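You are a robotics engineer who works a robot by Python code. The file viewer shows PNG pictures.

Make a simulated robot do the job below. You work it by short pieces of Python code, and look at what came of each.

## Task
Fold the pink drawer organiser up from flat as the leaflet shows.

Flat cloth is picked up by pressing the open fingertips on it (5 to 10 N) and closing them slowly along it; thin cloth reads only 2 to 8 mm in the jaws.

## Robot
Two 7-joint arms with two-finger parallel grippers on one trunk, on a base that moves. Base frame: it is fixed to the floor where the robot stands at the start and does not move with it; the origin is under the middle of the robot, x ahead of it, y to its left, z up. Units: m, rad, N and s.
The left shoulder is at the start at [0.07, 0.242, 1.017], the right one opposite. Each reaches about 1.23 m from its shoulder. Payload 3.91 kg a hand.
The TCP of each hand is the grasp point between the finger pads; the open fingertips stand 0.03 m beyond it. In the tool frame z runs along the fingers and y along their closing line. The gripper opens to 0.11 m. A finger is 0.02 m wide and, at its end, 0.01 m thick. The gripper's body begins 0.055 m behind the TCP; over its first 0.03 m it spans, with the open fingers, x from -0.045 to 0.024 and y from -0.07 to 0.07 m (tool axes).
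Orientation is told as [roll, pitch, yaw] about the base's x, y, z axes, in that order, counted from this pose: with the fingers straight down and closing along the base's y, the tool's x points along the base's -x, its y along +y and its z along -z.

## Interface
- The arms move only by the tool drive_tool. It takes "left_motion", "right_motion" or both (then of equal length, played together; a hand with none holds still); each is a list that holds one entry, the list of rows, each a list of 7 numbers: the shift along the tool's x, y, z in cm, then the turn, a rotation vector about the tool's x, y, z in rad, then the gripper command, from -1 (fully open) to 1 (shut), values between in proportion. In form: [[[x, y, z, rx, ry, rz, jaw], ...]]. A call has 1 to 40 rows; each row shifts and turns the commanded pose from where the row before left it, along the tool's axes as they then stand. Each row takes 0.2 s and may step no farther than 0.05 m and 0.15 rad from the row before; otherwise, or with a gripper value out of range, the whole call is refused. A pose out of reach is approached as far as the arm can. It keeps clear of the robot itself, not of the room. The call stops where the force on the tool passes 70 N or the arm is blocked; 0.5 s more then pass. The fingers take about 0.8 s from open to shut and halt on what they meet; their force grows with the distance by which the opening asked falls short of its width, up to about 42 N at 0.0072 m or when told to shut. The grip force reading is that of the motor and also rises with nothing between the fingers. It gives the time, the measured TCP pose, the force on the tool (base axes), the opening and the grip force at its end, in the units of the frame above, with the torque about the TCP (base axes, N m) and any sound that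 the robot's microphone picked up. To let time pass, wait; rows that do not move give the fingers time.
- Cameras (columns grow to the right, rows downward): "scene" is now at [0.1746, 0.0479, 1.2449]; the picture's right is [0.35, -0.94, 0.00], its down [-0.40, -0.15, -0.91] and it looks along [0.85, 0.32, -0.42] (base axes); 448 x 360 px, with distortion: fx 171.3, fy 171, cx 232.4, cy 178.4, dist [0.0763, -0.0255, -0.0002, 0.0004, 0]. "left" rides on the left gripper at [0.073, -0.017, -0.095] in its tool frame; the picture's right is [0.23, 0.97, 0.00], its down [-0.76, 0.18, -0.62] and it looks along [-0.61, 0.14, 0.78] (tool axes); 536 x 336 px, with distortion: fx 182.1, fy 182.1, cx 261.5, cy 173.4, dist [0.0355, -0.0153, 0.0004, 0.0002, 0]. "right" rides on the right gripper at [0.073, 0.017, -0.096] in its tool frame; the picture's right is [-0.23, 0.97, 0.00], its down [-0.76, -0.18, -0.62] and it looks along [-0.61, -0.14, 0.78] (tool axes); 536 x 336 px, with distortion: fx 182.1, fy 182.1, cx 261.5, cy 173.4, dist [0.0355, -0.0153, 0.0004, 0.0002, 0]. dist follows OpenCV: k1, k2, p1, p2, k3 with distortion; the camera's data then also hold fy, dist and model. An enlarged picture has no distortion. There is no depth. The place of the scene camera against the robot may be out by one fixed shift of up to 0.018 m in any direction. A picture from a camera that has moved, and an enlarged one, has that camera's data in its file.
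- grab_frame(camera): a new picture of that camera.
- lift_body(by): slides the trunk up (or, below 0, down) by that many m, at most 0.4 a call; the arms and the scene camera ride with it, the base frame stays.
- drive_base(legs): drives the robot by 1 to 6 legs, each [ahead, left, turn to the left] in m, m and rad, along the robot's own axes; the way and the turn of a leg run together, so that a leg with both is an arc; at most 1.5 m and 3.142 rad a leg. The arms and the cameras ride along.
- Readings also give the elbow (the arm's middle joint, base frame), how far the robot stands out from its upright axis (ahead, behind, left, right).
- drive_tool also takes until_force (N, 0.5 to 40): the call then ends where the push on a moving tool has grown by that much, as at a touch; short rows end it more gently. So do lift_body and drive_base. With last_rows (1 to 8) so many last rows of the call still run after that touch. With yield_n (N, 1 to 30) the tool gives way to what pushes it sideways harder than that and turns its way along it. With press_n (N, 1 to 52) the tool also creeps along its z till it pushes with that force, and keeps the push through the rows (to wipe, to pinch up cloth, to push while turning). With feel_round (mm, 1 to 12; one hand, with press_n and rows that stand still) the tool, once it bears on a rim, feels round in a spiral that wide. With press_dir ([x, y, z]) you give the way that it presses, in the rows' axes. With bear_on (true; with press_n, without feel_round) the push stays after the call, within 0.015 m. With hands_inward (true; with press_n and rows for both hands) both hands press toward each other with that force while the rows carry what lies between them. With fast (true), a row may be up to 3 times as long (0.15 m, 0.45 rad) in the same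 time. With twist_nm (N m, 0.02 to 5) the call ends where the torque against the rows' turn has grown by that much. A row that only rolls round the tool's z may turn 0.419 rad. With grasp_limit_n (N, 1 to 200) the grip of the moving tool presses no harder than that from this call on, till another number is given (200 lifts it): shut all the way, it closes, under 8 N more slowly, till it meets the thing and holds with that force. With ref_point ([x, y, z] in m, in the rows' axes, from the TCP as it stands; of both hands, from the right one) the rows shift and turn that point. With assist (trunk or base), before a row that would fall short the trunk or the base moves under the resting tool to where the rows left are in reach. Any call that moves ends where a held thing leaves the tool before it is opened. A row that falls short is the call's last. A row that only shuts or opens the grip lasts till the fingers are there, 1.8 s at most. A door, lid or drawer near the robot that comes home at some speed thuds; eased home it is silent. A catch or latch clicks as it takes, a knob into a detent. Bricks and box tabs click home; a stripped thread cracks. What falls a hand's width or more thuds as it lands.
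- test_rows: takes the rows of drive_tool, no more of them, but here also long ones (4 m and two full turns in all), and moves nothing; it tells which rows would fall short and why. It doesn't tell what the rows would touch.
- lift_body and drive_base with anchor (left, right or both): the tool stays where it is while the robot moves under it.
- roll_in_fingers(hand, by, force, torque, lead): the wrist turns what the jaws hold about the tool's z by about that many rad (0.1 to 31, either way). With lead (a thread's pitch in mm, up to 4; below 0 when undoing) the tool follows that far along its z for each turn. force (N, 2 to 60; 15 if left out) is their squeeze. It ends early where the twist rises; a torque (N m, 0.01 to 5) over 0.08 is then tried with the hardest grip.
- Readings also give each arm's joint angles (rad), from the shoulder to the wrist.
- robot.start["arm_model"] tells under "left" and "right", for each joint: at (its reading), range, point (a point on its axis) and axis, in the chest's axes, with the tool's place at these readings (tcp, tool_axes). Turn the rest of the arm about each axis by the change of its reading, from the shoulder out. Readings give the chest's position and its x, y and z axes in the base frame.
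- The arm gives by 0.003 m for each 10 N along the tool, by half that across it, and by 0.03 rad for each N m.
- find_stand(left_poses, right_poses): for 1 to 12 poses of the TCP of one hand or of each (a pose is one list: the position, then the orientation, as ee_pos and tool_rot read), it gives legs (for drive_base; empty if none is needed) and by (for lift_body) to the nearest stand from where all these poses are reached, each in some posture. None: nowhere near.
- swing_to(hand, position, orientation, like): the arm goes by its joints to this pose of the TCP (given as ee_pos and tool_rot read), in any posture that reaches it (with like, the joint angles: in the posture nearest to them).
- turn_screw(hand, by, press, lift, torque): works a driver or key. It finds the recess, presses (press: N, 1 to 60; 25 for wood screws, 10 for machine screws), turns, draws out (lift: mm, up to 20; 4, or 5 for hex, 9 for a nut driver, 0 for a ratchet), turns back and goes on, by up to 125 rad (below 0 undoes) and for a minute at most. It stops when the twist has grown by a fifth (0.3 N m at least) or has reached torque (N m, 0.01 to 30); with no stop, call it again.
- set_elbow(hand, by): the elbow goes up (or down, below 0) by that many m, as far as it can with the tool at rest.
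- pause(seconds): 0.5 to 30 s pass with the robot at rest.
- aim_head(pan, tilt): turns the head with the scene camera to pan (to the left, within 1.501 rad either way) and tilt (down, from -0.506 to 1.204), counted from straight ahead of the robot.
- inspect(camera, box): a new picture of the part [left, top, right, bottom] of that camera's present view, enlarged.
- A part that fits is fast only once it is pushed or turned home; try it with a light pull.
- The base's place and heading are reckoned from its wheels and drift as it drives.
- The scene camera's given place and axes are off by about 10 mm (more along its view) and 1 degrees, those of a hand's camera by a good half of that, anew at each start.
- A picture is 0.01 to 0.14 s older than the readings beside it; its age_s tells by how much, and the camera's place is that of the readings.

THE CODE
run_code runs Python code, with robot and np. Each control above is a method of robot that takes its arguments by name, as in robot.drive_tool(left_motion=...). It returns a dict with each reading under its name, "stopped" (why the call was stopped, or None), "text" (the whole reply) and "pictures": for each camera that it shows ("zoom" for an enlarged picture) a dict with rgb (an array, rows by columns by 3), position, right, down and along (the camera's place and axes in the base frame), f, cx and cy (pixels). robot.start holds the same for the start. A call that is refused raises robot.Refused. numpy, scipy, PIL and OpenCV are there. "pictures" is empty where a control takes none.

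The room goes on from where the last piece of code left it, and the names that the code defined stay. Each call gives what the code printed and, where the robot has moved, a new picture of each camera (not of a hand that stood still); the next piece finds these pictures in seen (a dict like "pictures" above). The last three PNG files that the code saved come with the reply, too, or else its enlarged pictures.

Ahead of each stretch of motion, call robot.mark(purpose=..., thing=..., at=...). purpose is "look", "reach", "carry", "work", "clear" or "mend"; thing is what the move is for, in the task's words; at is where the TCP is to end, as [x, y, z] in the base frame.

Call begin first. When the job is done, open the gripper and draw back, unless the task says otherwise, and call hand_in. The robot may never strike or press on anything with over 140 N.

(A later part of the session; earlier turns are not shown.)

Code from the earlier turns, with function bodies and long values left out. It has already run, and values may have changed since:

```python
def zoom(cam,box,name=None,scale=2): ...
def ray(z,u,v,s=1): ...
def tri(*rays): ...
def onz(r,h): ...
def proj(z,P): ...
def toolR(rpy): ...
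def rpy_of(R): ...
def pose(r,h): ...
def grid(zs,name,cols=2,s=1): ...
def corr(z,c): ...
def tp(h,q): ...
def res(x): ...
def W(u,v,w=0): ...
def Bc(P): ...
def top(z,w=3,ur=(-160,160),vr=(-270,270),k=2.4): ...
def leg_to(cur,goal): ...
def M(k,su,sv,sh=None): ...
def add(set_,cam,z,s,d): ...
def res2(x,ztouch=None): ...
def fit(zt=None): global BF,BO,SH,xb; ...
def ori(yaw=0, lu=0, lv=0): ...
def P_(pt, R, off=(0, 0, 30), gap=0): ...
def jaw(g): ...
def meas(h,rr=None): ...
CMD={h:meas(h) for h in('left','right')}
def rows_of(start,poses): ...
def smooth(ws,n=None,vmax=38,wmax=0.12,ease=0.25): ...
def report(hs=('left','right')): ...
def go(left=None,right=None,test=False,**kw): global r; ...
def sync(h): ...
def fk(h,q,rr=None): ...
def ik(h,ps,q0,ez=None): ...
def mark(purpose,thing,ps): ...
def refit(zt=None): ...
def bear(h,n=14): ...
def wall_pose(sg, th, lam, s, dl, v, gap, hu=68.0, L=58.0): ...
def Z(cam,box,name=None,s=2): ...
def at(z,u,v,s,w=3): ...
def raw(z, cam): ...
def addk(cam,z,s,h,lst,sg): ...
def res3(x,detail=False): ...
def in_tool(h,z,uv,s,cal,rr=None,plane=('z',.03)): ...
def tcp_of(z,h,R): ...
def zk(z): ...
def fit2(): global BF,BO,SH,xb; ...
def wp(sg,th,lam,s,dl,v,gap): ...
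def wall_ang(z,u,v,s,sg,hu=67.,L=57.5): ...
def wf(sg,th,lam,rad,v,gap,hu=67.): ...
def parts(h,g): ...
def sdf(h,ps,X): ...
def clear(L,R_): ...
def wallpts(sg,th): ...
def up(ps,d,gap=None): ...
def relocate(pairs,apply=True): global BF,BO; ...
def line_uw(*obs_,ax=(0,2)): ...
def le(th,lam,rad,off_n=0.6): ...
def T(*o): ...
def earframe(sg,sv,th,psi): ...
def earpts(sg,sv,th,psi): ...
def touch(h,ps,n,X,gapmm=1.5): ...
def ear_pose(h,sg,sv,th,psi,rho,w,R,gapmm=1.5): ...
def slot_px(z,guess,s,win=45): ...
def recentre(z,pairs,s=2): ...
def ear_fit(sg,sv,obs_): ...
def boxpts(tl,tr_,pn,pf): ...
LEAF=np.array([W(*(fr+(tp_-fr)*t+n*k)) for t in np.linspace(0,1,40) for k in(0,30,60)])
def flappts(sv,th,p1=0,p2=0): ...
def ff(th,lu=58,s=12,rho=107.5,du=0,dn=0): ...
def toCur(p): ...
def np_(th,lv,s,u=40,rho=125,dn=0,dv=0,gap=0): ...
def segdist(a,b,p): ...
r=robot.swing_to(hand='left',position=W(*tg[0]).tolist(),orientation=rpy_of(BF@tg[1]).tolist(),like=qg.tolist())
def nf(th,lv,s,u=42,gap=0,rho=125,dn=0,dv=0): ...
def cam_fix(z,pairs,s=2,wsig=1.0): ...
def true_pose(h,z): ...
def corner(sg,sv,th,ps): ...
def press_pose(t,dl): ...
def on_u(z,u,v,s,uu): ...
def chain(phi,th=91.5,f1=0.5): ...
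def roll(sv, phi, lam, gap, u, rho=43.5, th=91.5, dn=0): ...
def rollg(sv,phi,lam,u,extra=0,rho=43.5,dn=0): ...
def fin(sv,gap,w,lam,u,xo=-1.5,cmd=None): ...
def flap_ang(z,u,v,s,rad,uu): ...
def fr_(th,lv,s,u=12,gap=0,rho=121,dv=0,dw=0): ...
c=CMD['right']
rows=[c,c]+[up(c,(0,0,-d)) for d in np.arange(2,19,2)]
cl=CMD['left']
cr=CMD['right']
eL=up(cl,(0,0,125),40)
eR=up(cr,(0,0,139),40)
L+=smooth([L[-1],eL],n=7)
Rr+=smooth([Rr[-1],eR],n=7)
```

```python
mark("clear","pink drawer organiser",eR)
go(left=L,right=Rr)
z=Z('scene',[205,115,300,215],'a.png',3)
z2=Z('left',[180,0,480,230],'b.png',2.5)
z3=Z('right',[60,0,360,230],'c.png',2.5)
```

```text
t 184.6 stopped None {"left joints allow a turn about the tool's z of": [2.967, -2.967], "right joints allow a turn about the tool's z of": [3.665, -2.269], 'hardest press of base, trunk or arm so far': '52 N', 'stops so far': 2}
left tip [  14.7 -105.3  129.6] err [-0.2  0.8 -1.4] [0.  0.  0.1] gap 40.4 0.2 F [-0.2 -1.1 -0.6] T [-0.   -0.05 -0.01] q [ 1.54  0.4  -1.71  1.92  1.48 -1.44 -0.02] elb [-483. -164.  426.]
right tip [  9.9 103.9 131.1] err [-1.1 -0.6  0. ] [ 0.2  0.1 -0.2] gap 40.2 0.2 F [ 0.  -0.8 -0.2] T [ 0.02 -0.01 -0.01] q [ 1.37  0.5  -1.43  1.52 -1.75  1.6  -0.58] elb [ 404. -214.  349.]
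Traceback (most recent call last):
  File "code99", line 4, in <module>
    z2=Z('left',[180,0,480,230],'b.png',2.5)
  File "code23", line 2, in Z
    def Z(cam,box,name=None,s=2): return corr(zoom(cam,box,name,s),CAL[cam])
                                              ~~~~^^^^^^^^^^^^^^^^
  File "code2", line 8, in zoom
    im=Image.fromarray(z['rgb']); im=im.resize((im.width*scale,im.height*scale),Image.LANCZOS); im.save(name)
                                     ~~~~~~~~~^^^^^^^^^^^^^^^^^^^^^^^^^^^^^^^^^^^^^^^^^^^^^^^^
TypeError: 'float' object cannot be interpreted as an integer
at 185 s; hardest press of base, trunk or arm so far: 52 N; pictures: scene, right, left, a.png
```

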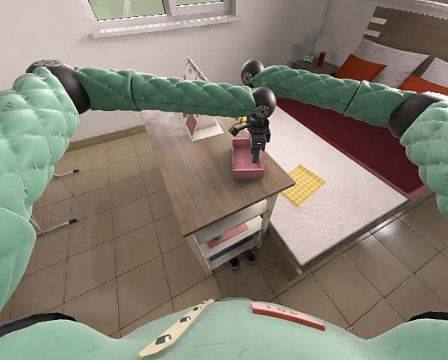

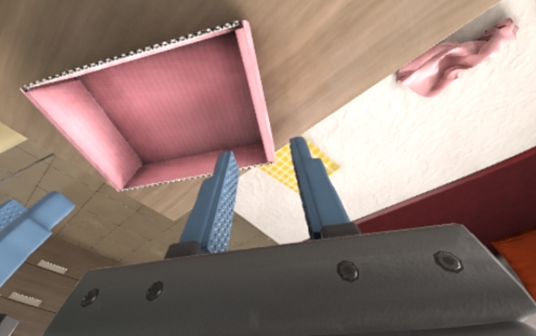

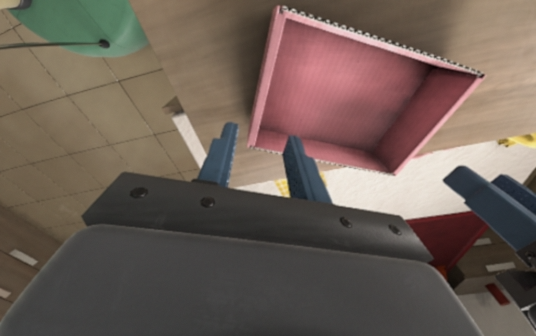

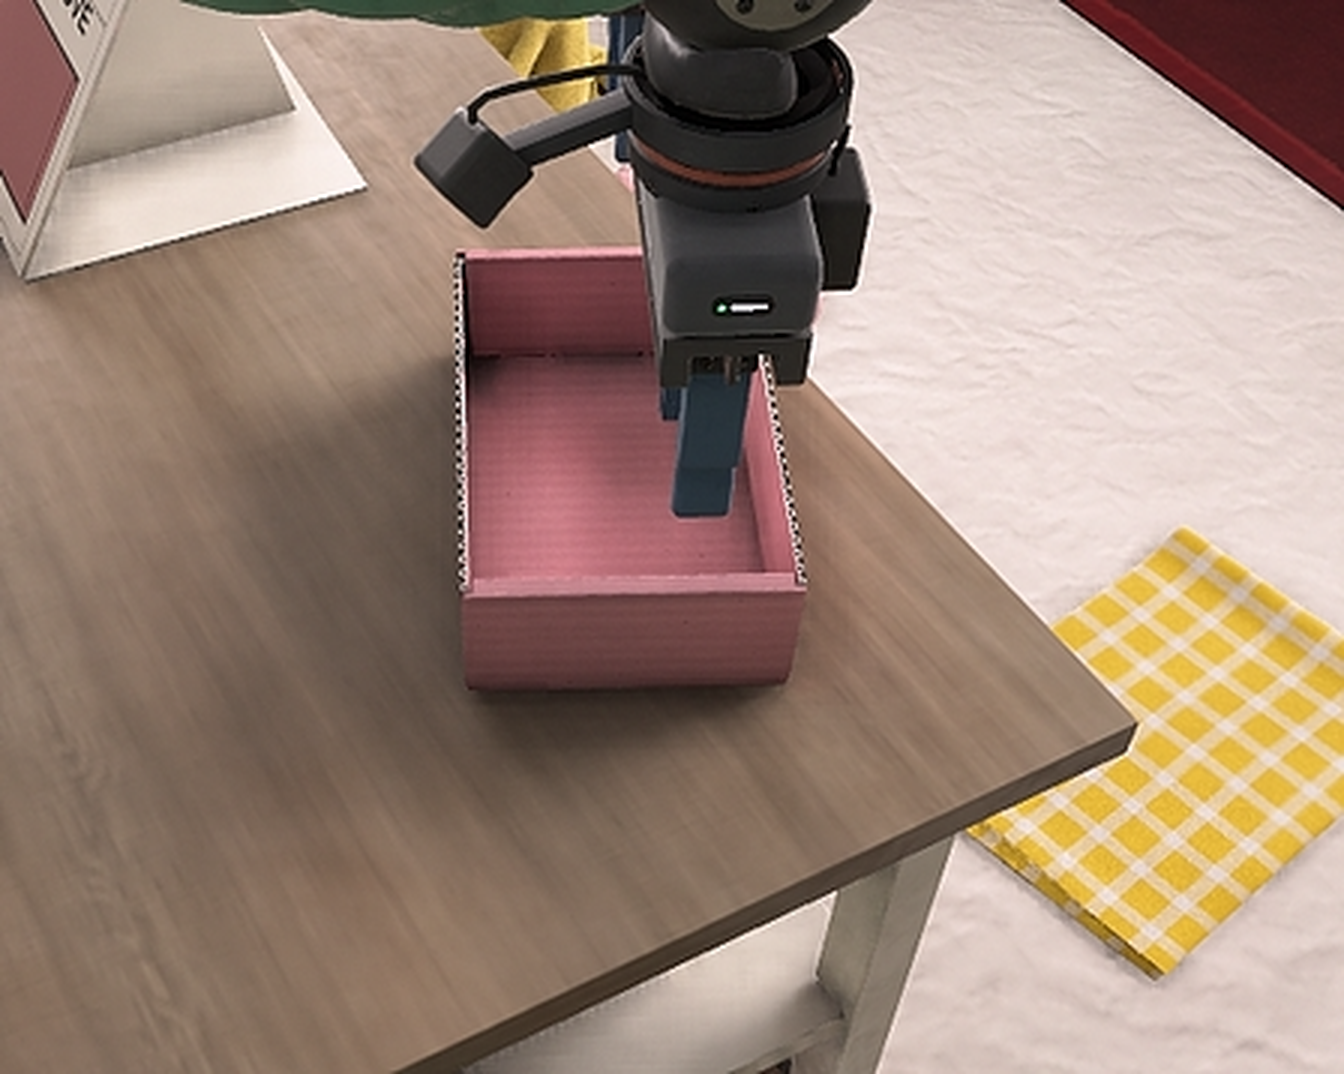

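```python
z2=Z('left',[235,0,495,185],'a.png',3)
z3=Z('right',[10,10,290,200],'b.png',3)
z4=Z('right',[15,65,175,200],'c.png',3)
```

```text
at 185 s; hardest press of base, trunk or arm so far: 52 N; pictures: a.png, b.png, c.png
```

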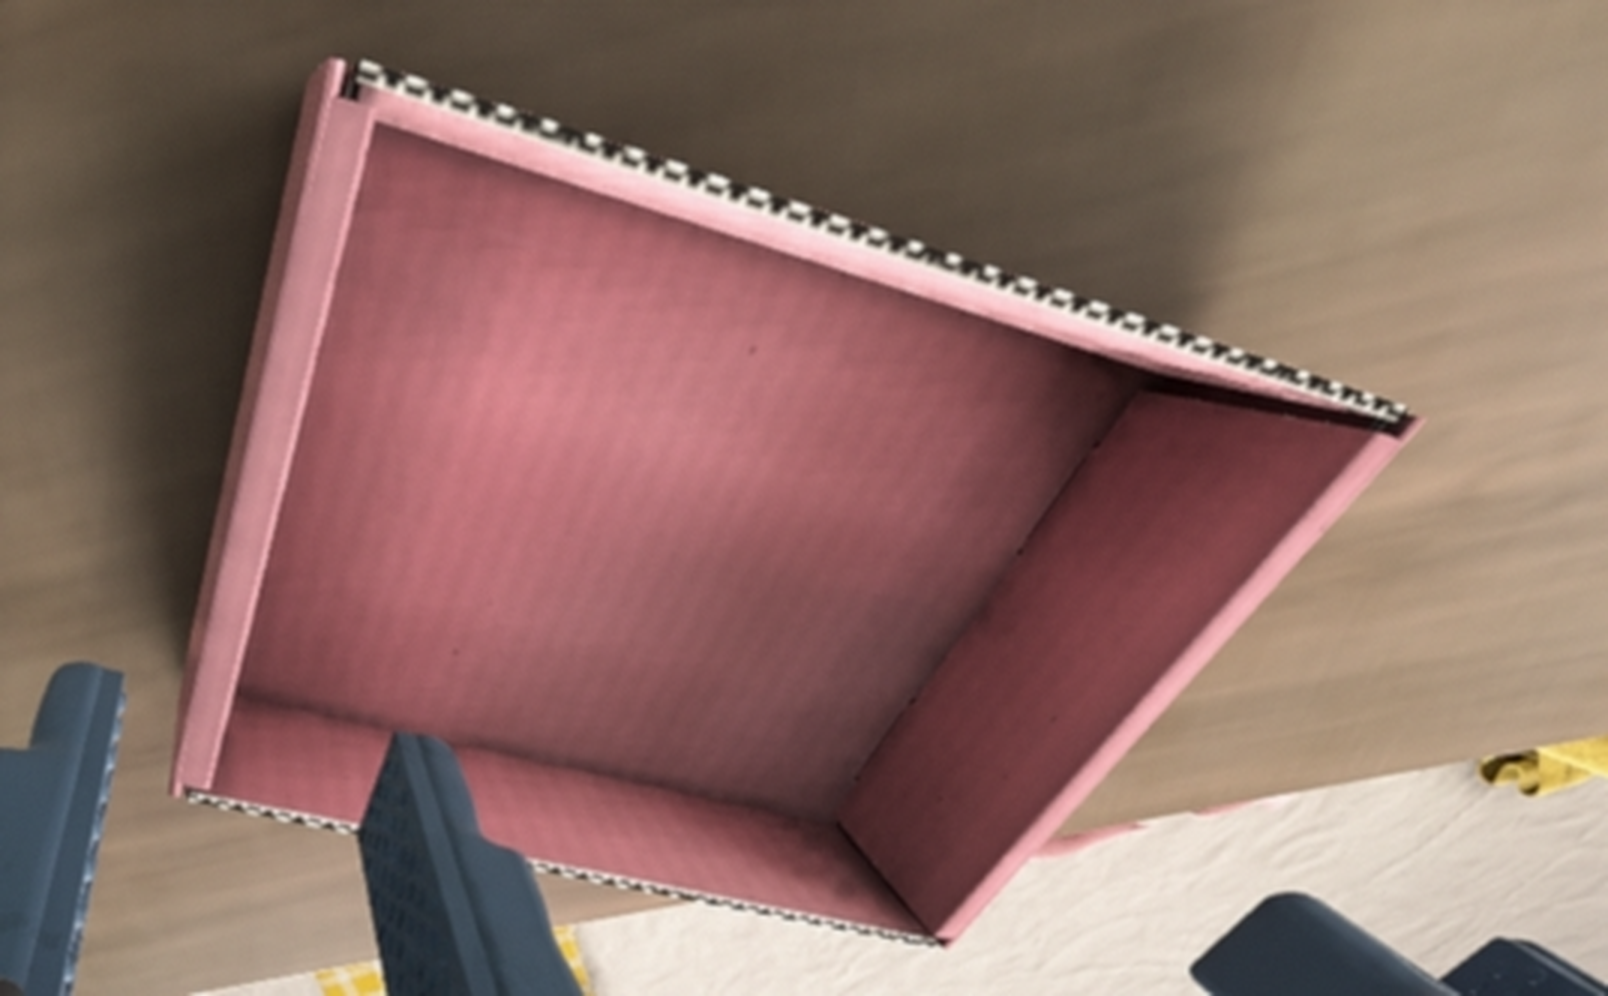

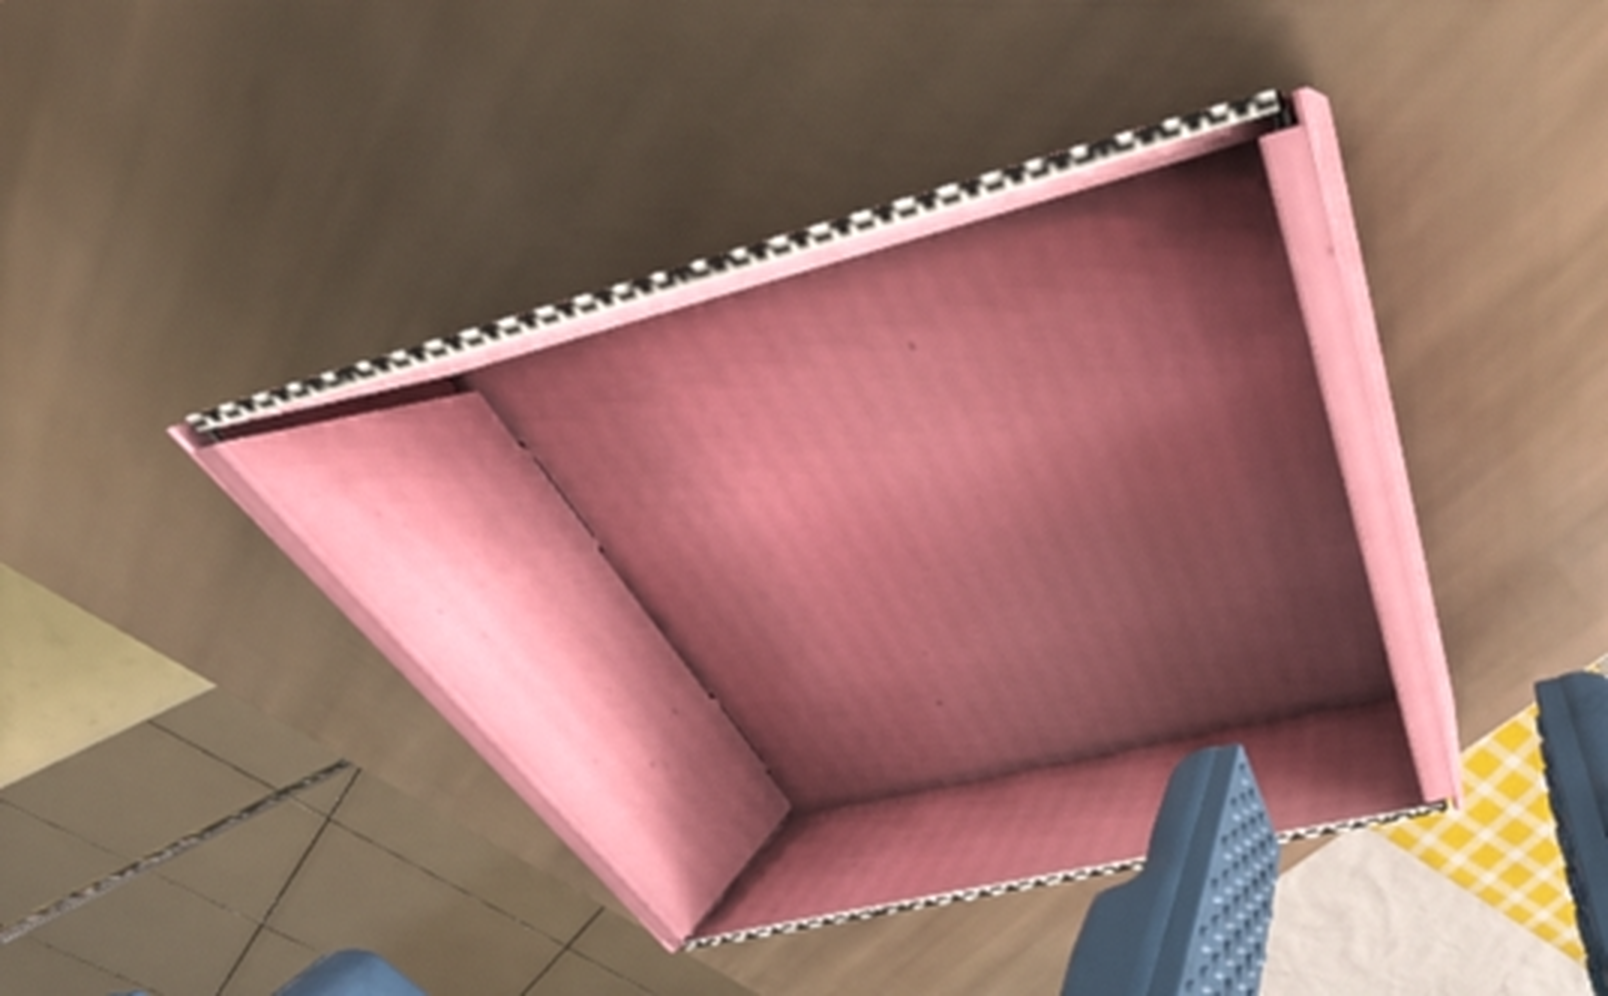

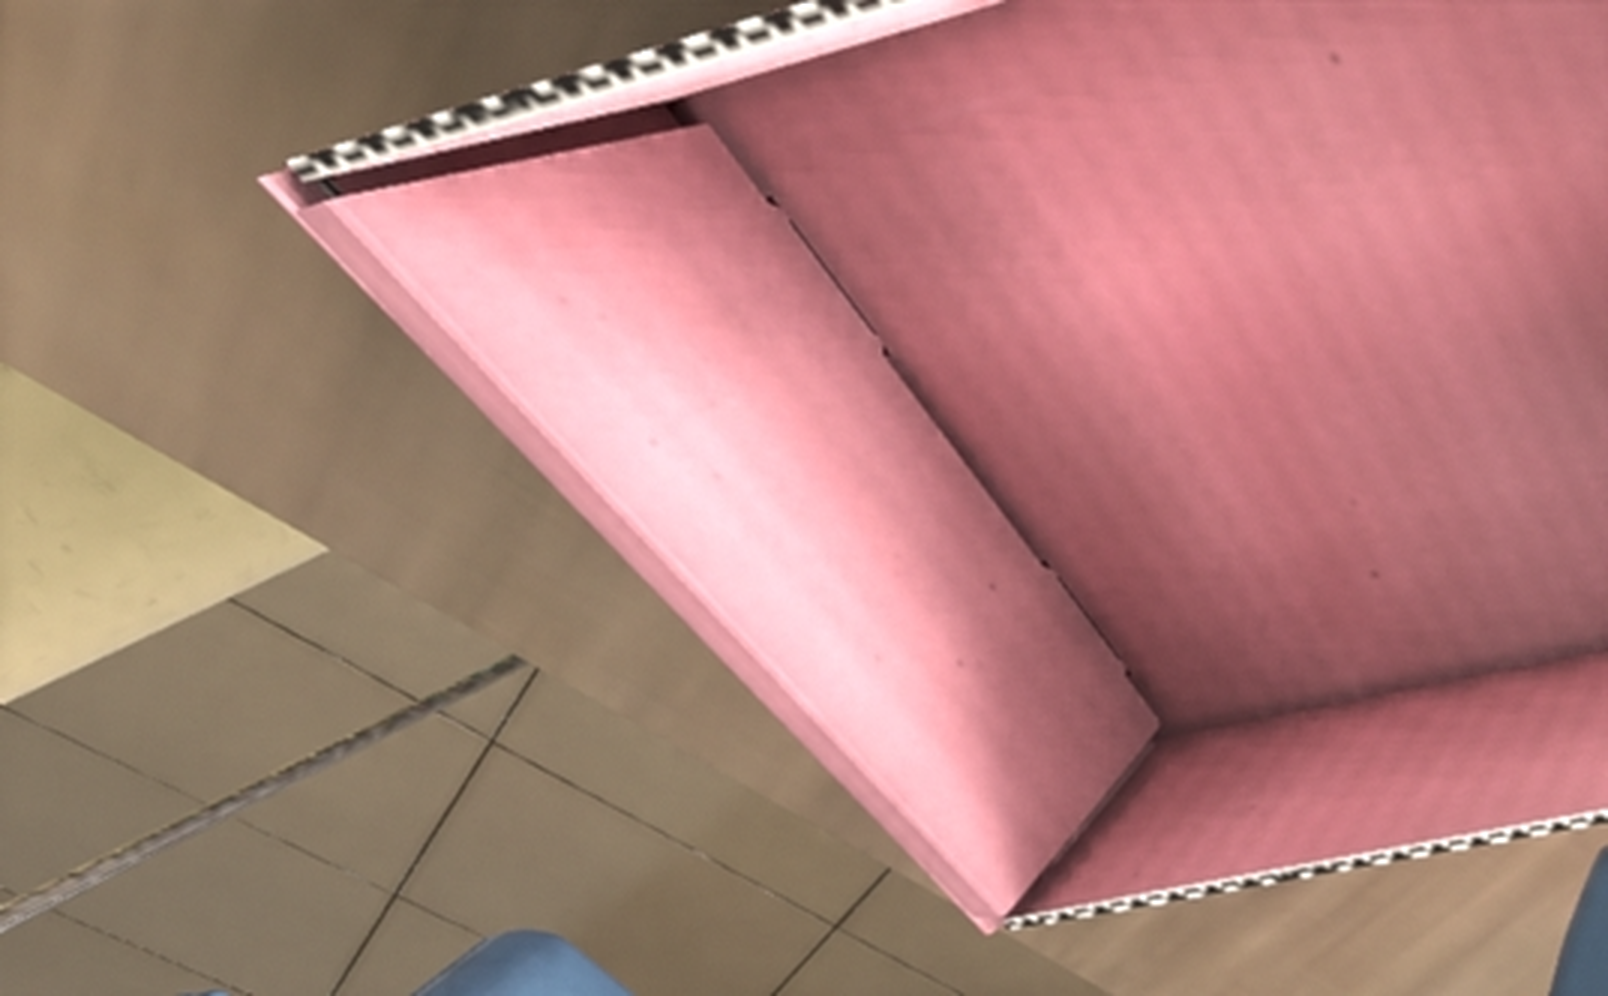

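```python
zn=Z('right',[72,72,150,170],'a.png',3)
zf=Z('left',[365,62,443,160],'b.png',3)
zs=Z('scene',[226,135,270,185],'c.png',3)
```

```text
at 185 s; hardest press of base, trunk or arm so far: 52 N; pictures: a.png, b.png, c.png
```

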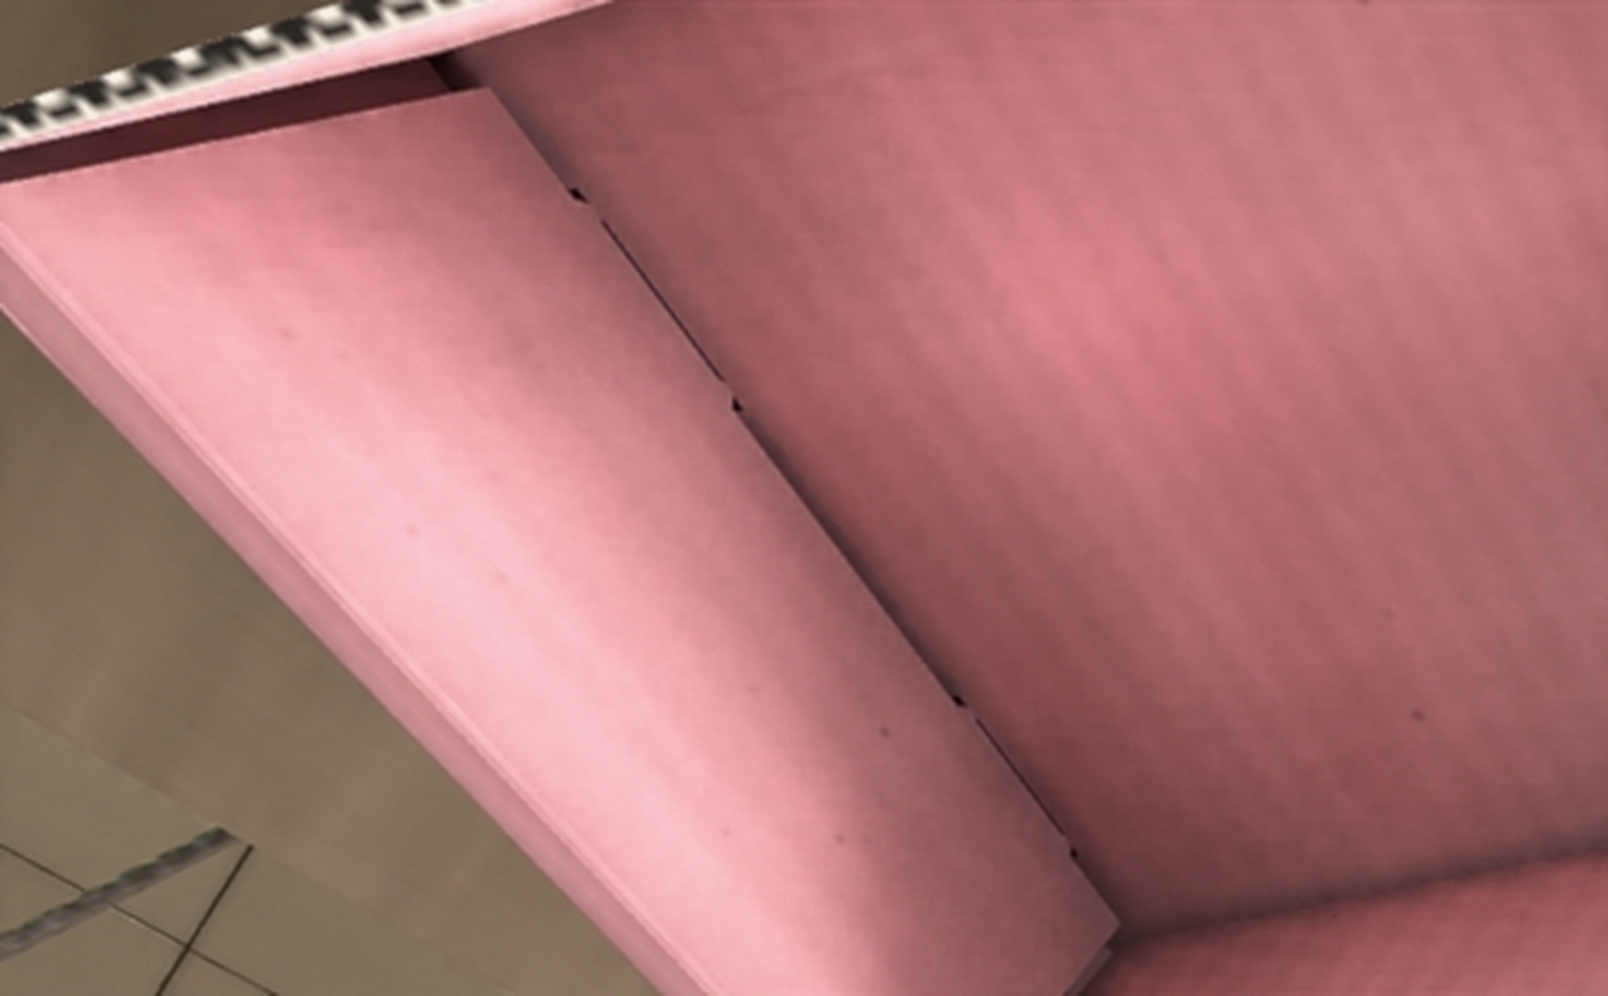

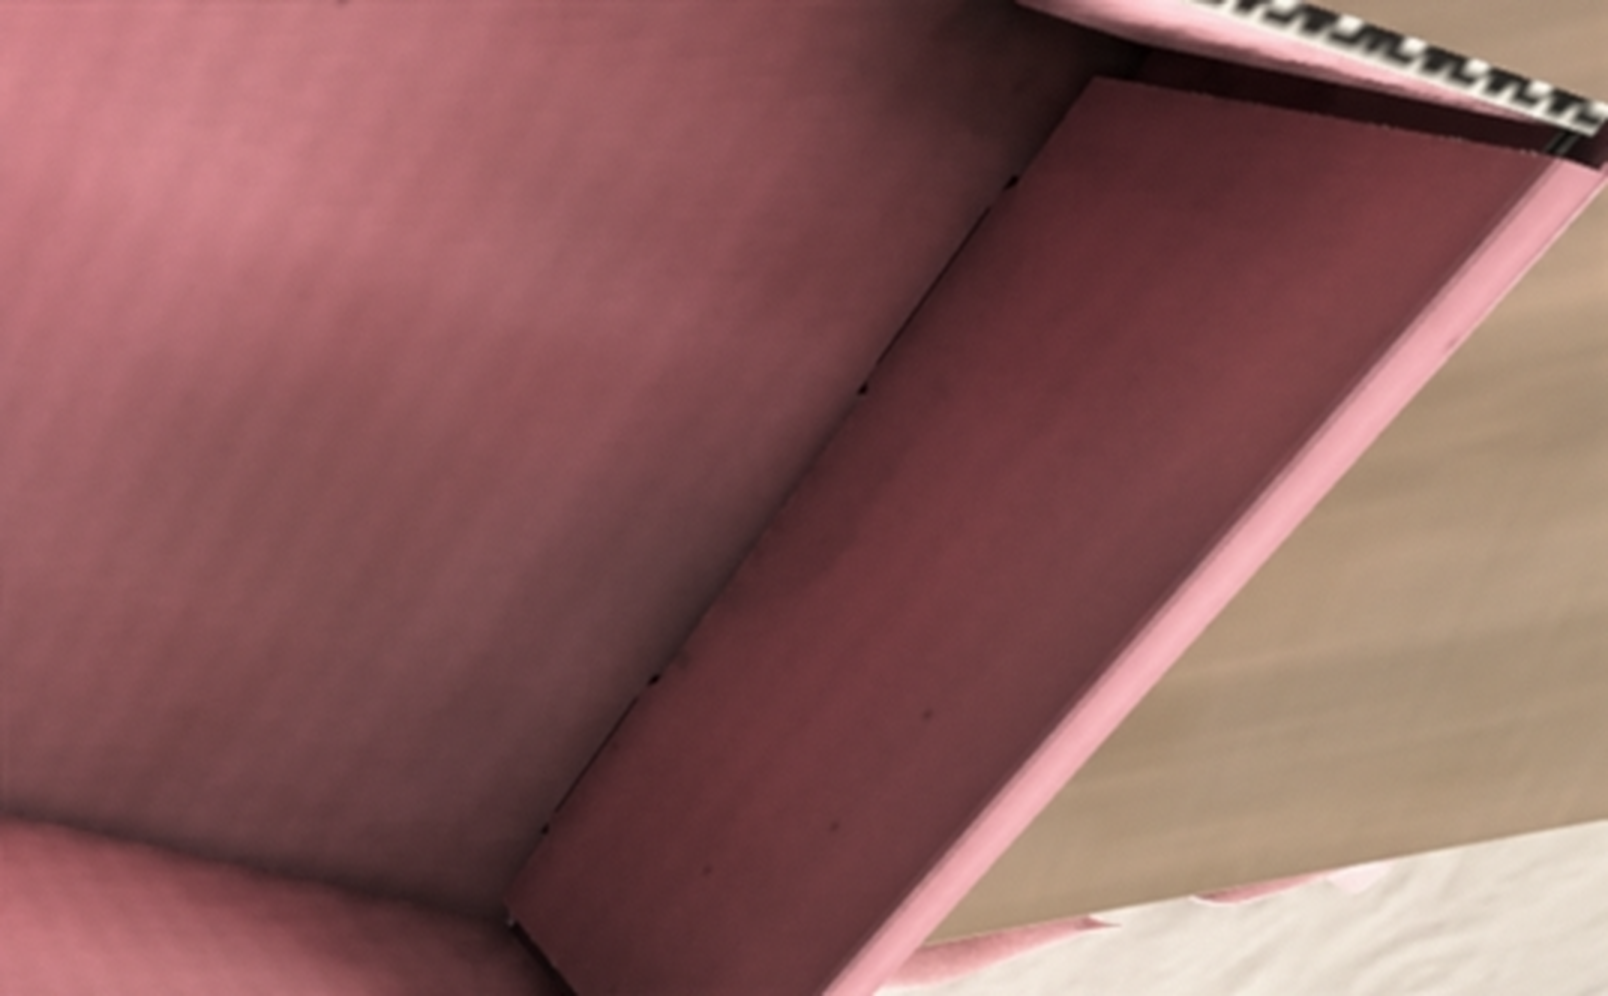

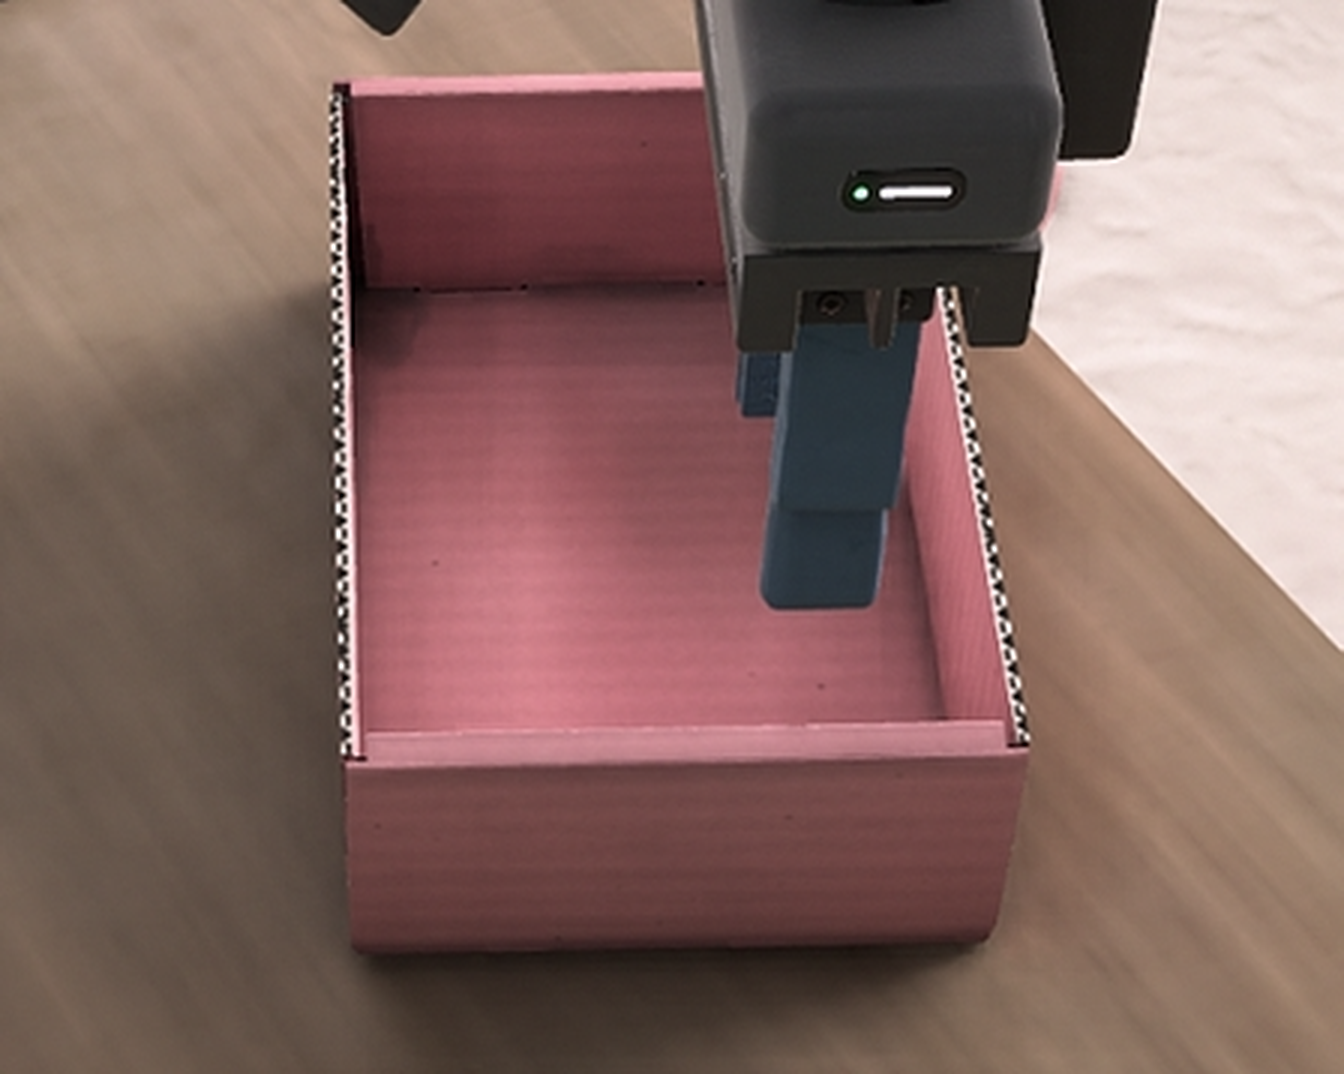

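```python
from PIL import Image
A=Image.fromarray(zn['rgb']).crop((150,20,270,150)).resize((840,910),Image.BICUBIC)
b=np.clip(zf['rgb'].astype(float)*1.9,0,255).astype(np.uint8)
B=Image.fromarray(b).crop((265,15,385,145)).resize((840,910),Image.BICUBIC)
im=Image.new('RGB',(1680,910));im.paste(A,(0,0));im.paste(B,(840,0));im.save('a.png')
print(at(zn,579,187,3),at(zn,743,408,3),at(zn,487,88,3),at(zn,1120,922,3))
print(at(zf,1012,175,3),at(zf,858,390,3),at(zf,1093,77,3),at(zf,508,905,3))
print('near bridge inner-left',T((z2,374,123,3),(z3,213,443,3)),'far bridge inner-left',T((z2,1377,433,3),(z3,1260,140,3)))
print('left wall top near',T((z2,360,73,3),(z3,193,422,3)),'far',T((z2,1403,414,3),(z3,1278,101,3)))
print('right wall top near',T((z2,187,795,3),(z3,686,944,3)),'far',T((z2,938,941,3),(z3,1445,805,3)))
```

```text
[ -50.4 -101.9    3. ] [ -22.7 -102.4    3. ] [ -62.2 -103.8    3. ] [  60.6 -104.5    3. ]
[-50.6  96.1   3. ] [-23.1  95.9   3. ] [-62.3  97.4   3. ] [60.8 98.6  3. ]
near bridge inner-left (array([ -65.4, -104.4,   62. ]), np.float64(0.2)) far bridge inner-left (array([-64.4,  99.5,  60.3]), np.float64(1.1))
left wall top near (array([ -70.1, -108. ,   59. ]), np.float64(0.6)) far (array([-68.3, 103.5,  58.3]), np.float64(1.0))
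right wall top near (array([  66.3, -109.8,   58. ]), np.float64(1.0)) far (array([ 66.7, 102.8,  59. ]), np.float64(1.1))
at 185 s; hardest press of base, trunk or arm so far: 52 N; pictures: a.png
```

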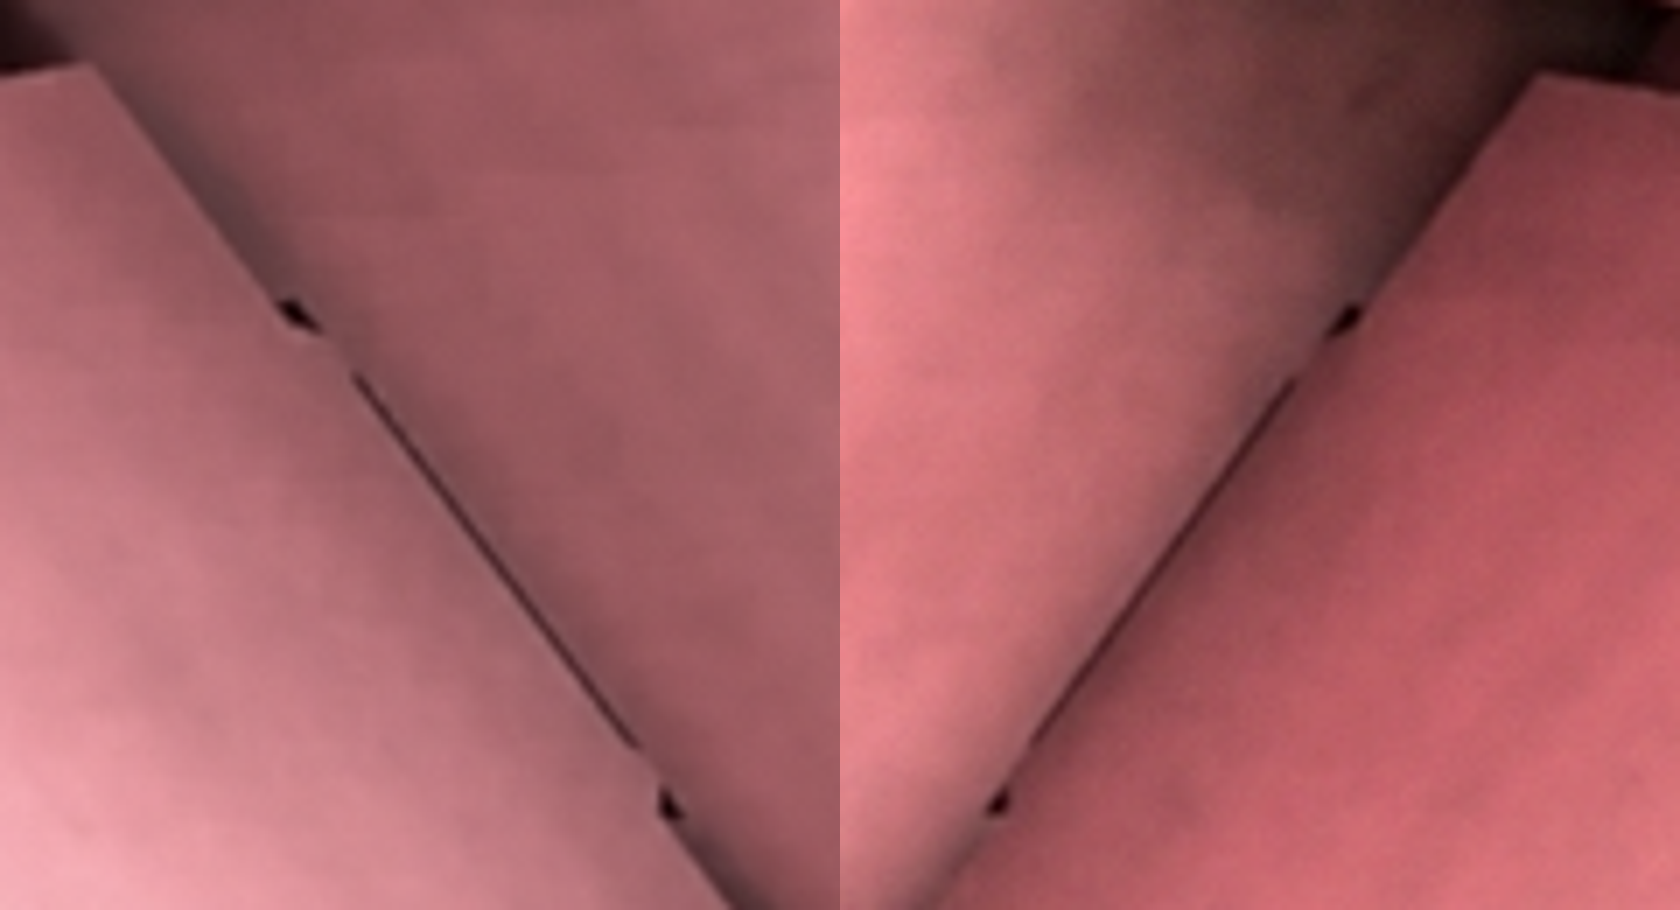

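```python
R0=ori(-90,0,0)
CMD['left']=up(CMD['left'],(0,0,-1.6))   # the true aim lay this much lower than the synced one
aL=P_((0,-102,70),R0,gap=0); aR=P_((0,99,70),R0,gap=0)
L=[up(p,(0,0,0),0) for p in smooth([CMD['left'],aL],n=5)]+[up(aL,(0,0,-d)) for d in (4,8,11,14,14,14)]
Rr=[up(p,(0,0,0),0) for p in smooth([CMD['right'],aR],n=5)]+[up(aR,(0,0,-d)) for d in (4,8,11,14.5,14.5,14.5)]
print(clear(aL,aR))
mark("work","tops of both end walls of the pink drawer organiser, pressed home",L[-1])
go(left=L,right=Rr)
zn2=Z('right',[0,60,110,280],'a.png',3)
zf2=Z('left',[430,40,536,280],'b.png',3)
zs2=Z('scene',[226,135,270,185],'c.png',3)
```

```text
71
t 187.2 stopped None {'left_mean force': [-2.24, -8.32, 14.46], 'right_mean force': [0.42, 6.82, 2.27], "left joints allow a turn about the tool's z of": [2.967, -3.142], "right joints allow a turn about the tool's z of": [3.665, -2.269], 'hardest press of base, trunk or arm so far': '52 N', 'stops so far': 2}
left tip [  -0.8 -106.3   61.1] err [-0.9 -4.1  5.1] [-0.3 -0.1 -0.2] gap 7.0 28.4 F [ -1.2 -10.   15.6] T [-0.34  0.05 -0.14] q [ 1.47  0.41 -1.76  1.9   1.4  -1.38 -0.04] elb [-491. -170.  386.]
right tip [ -1.2 102.4  56. ] err [-1.3  3.2  0.5] [ 0.4 -0.1 -0.4] gap 9.4 8.7 F [0.  7.  3.7] T [ 0.22 -0.06 -0.03] q [ 1.3   0.48 -1.47  1.48 -1.82  1.52 -0.58] elb [ 392. -216.  316.]
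at 187 s; hardest press of base, trunk or arm so far: 52 N; pictures: scene, right, left, a.png, b.png, c.png
```

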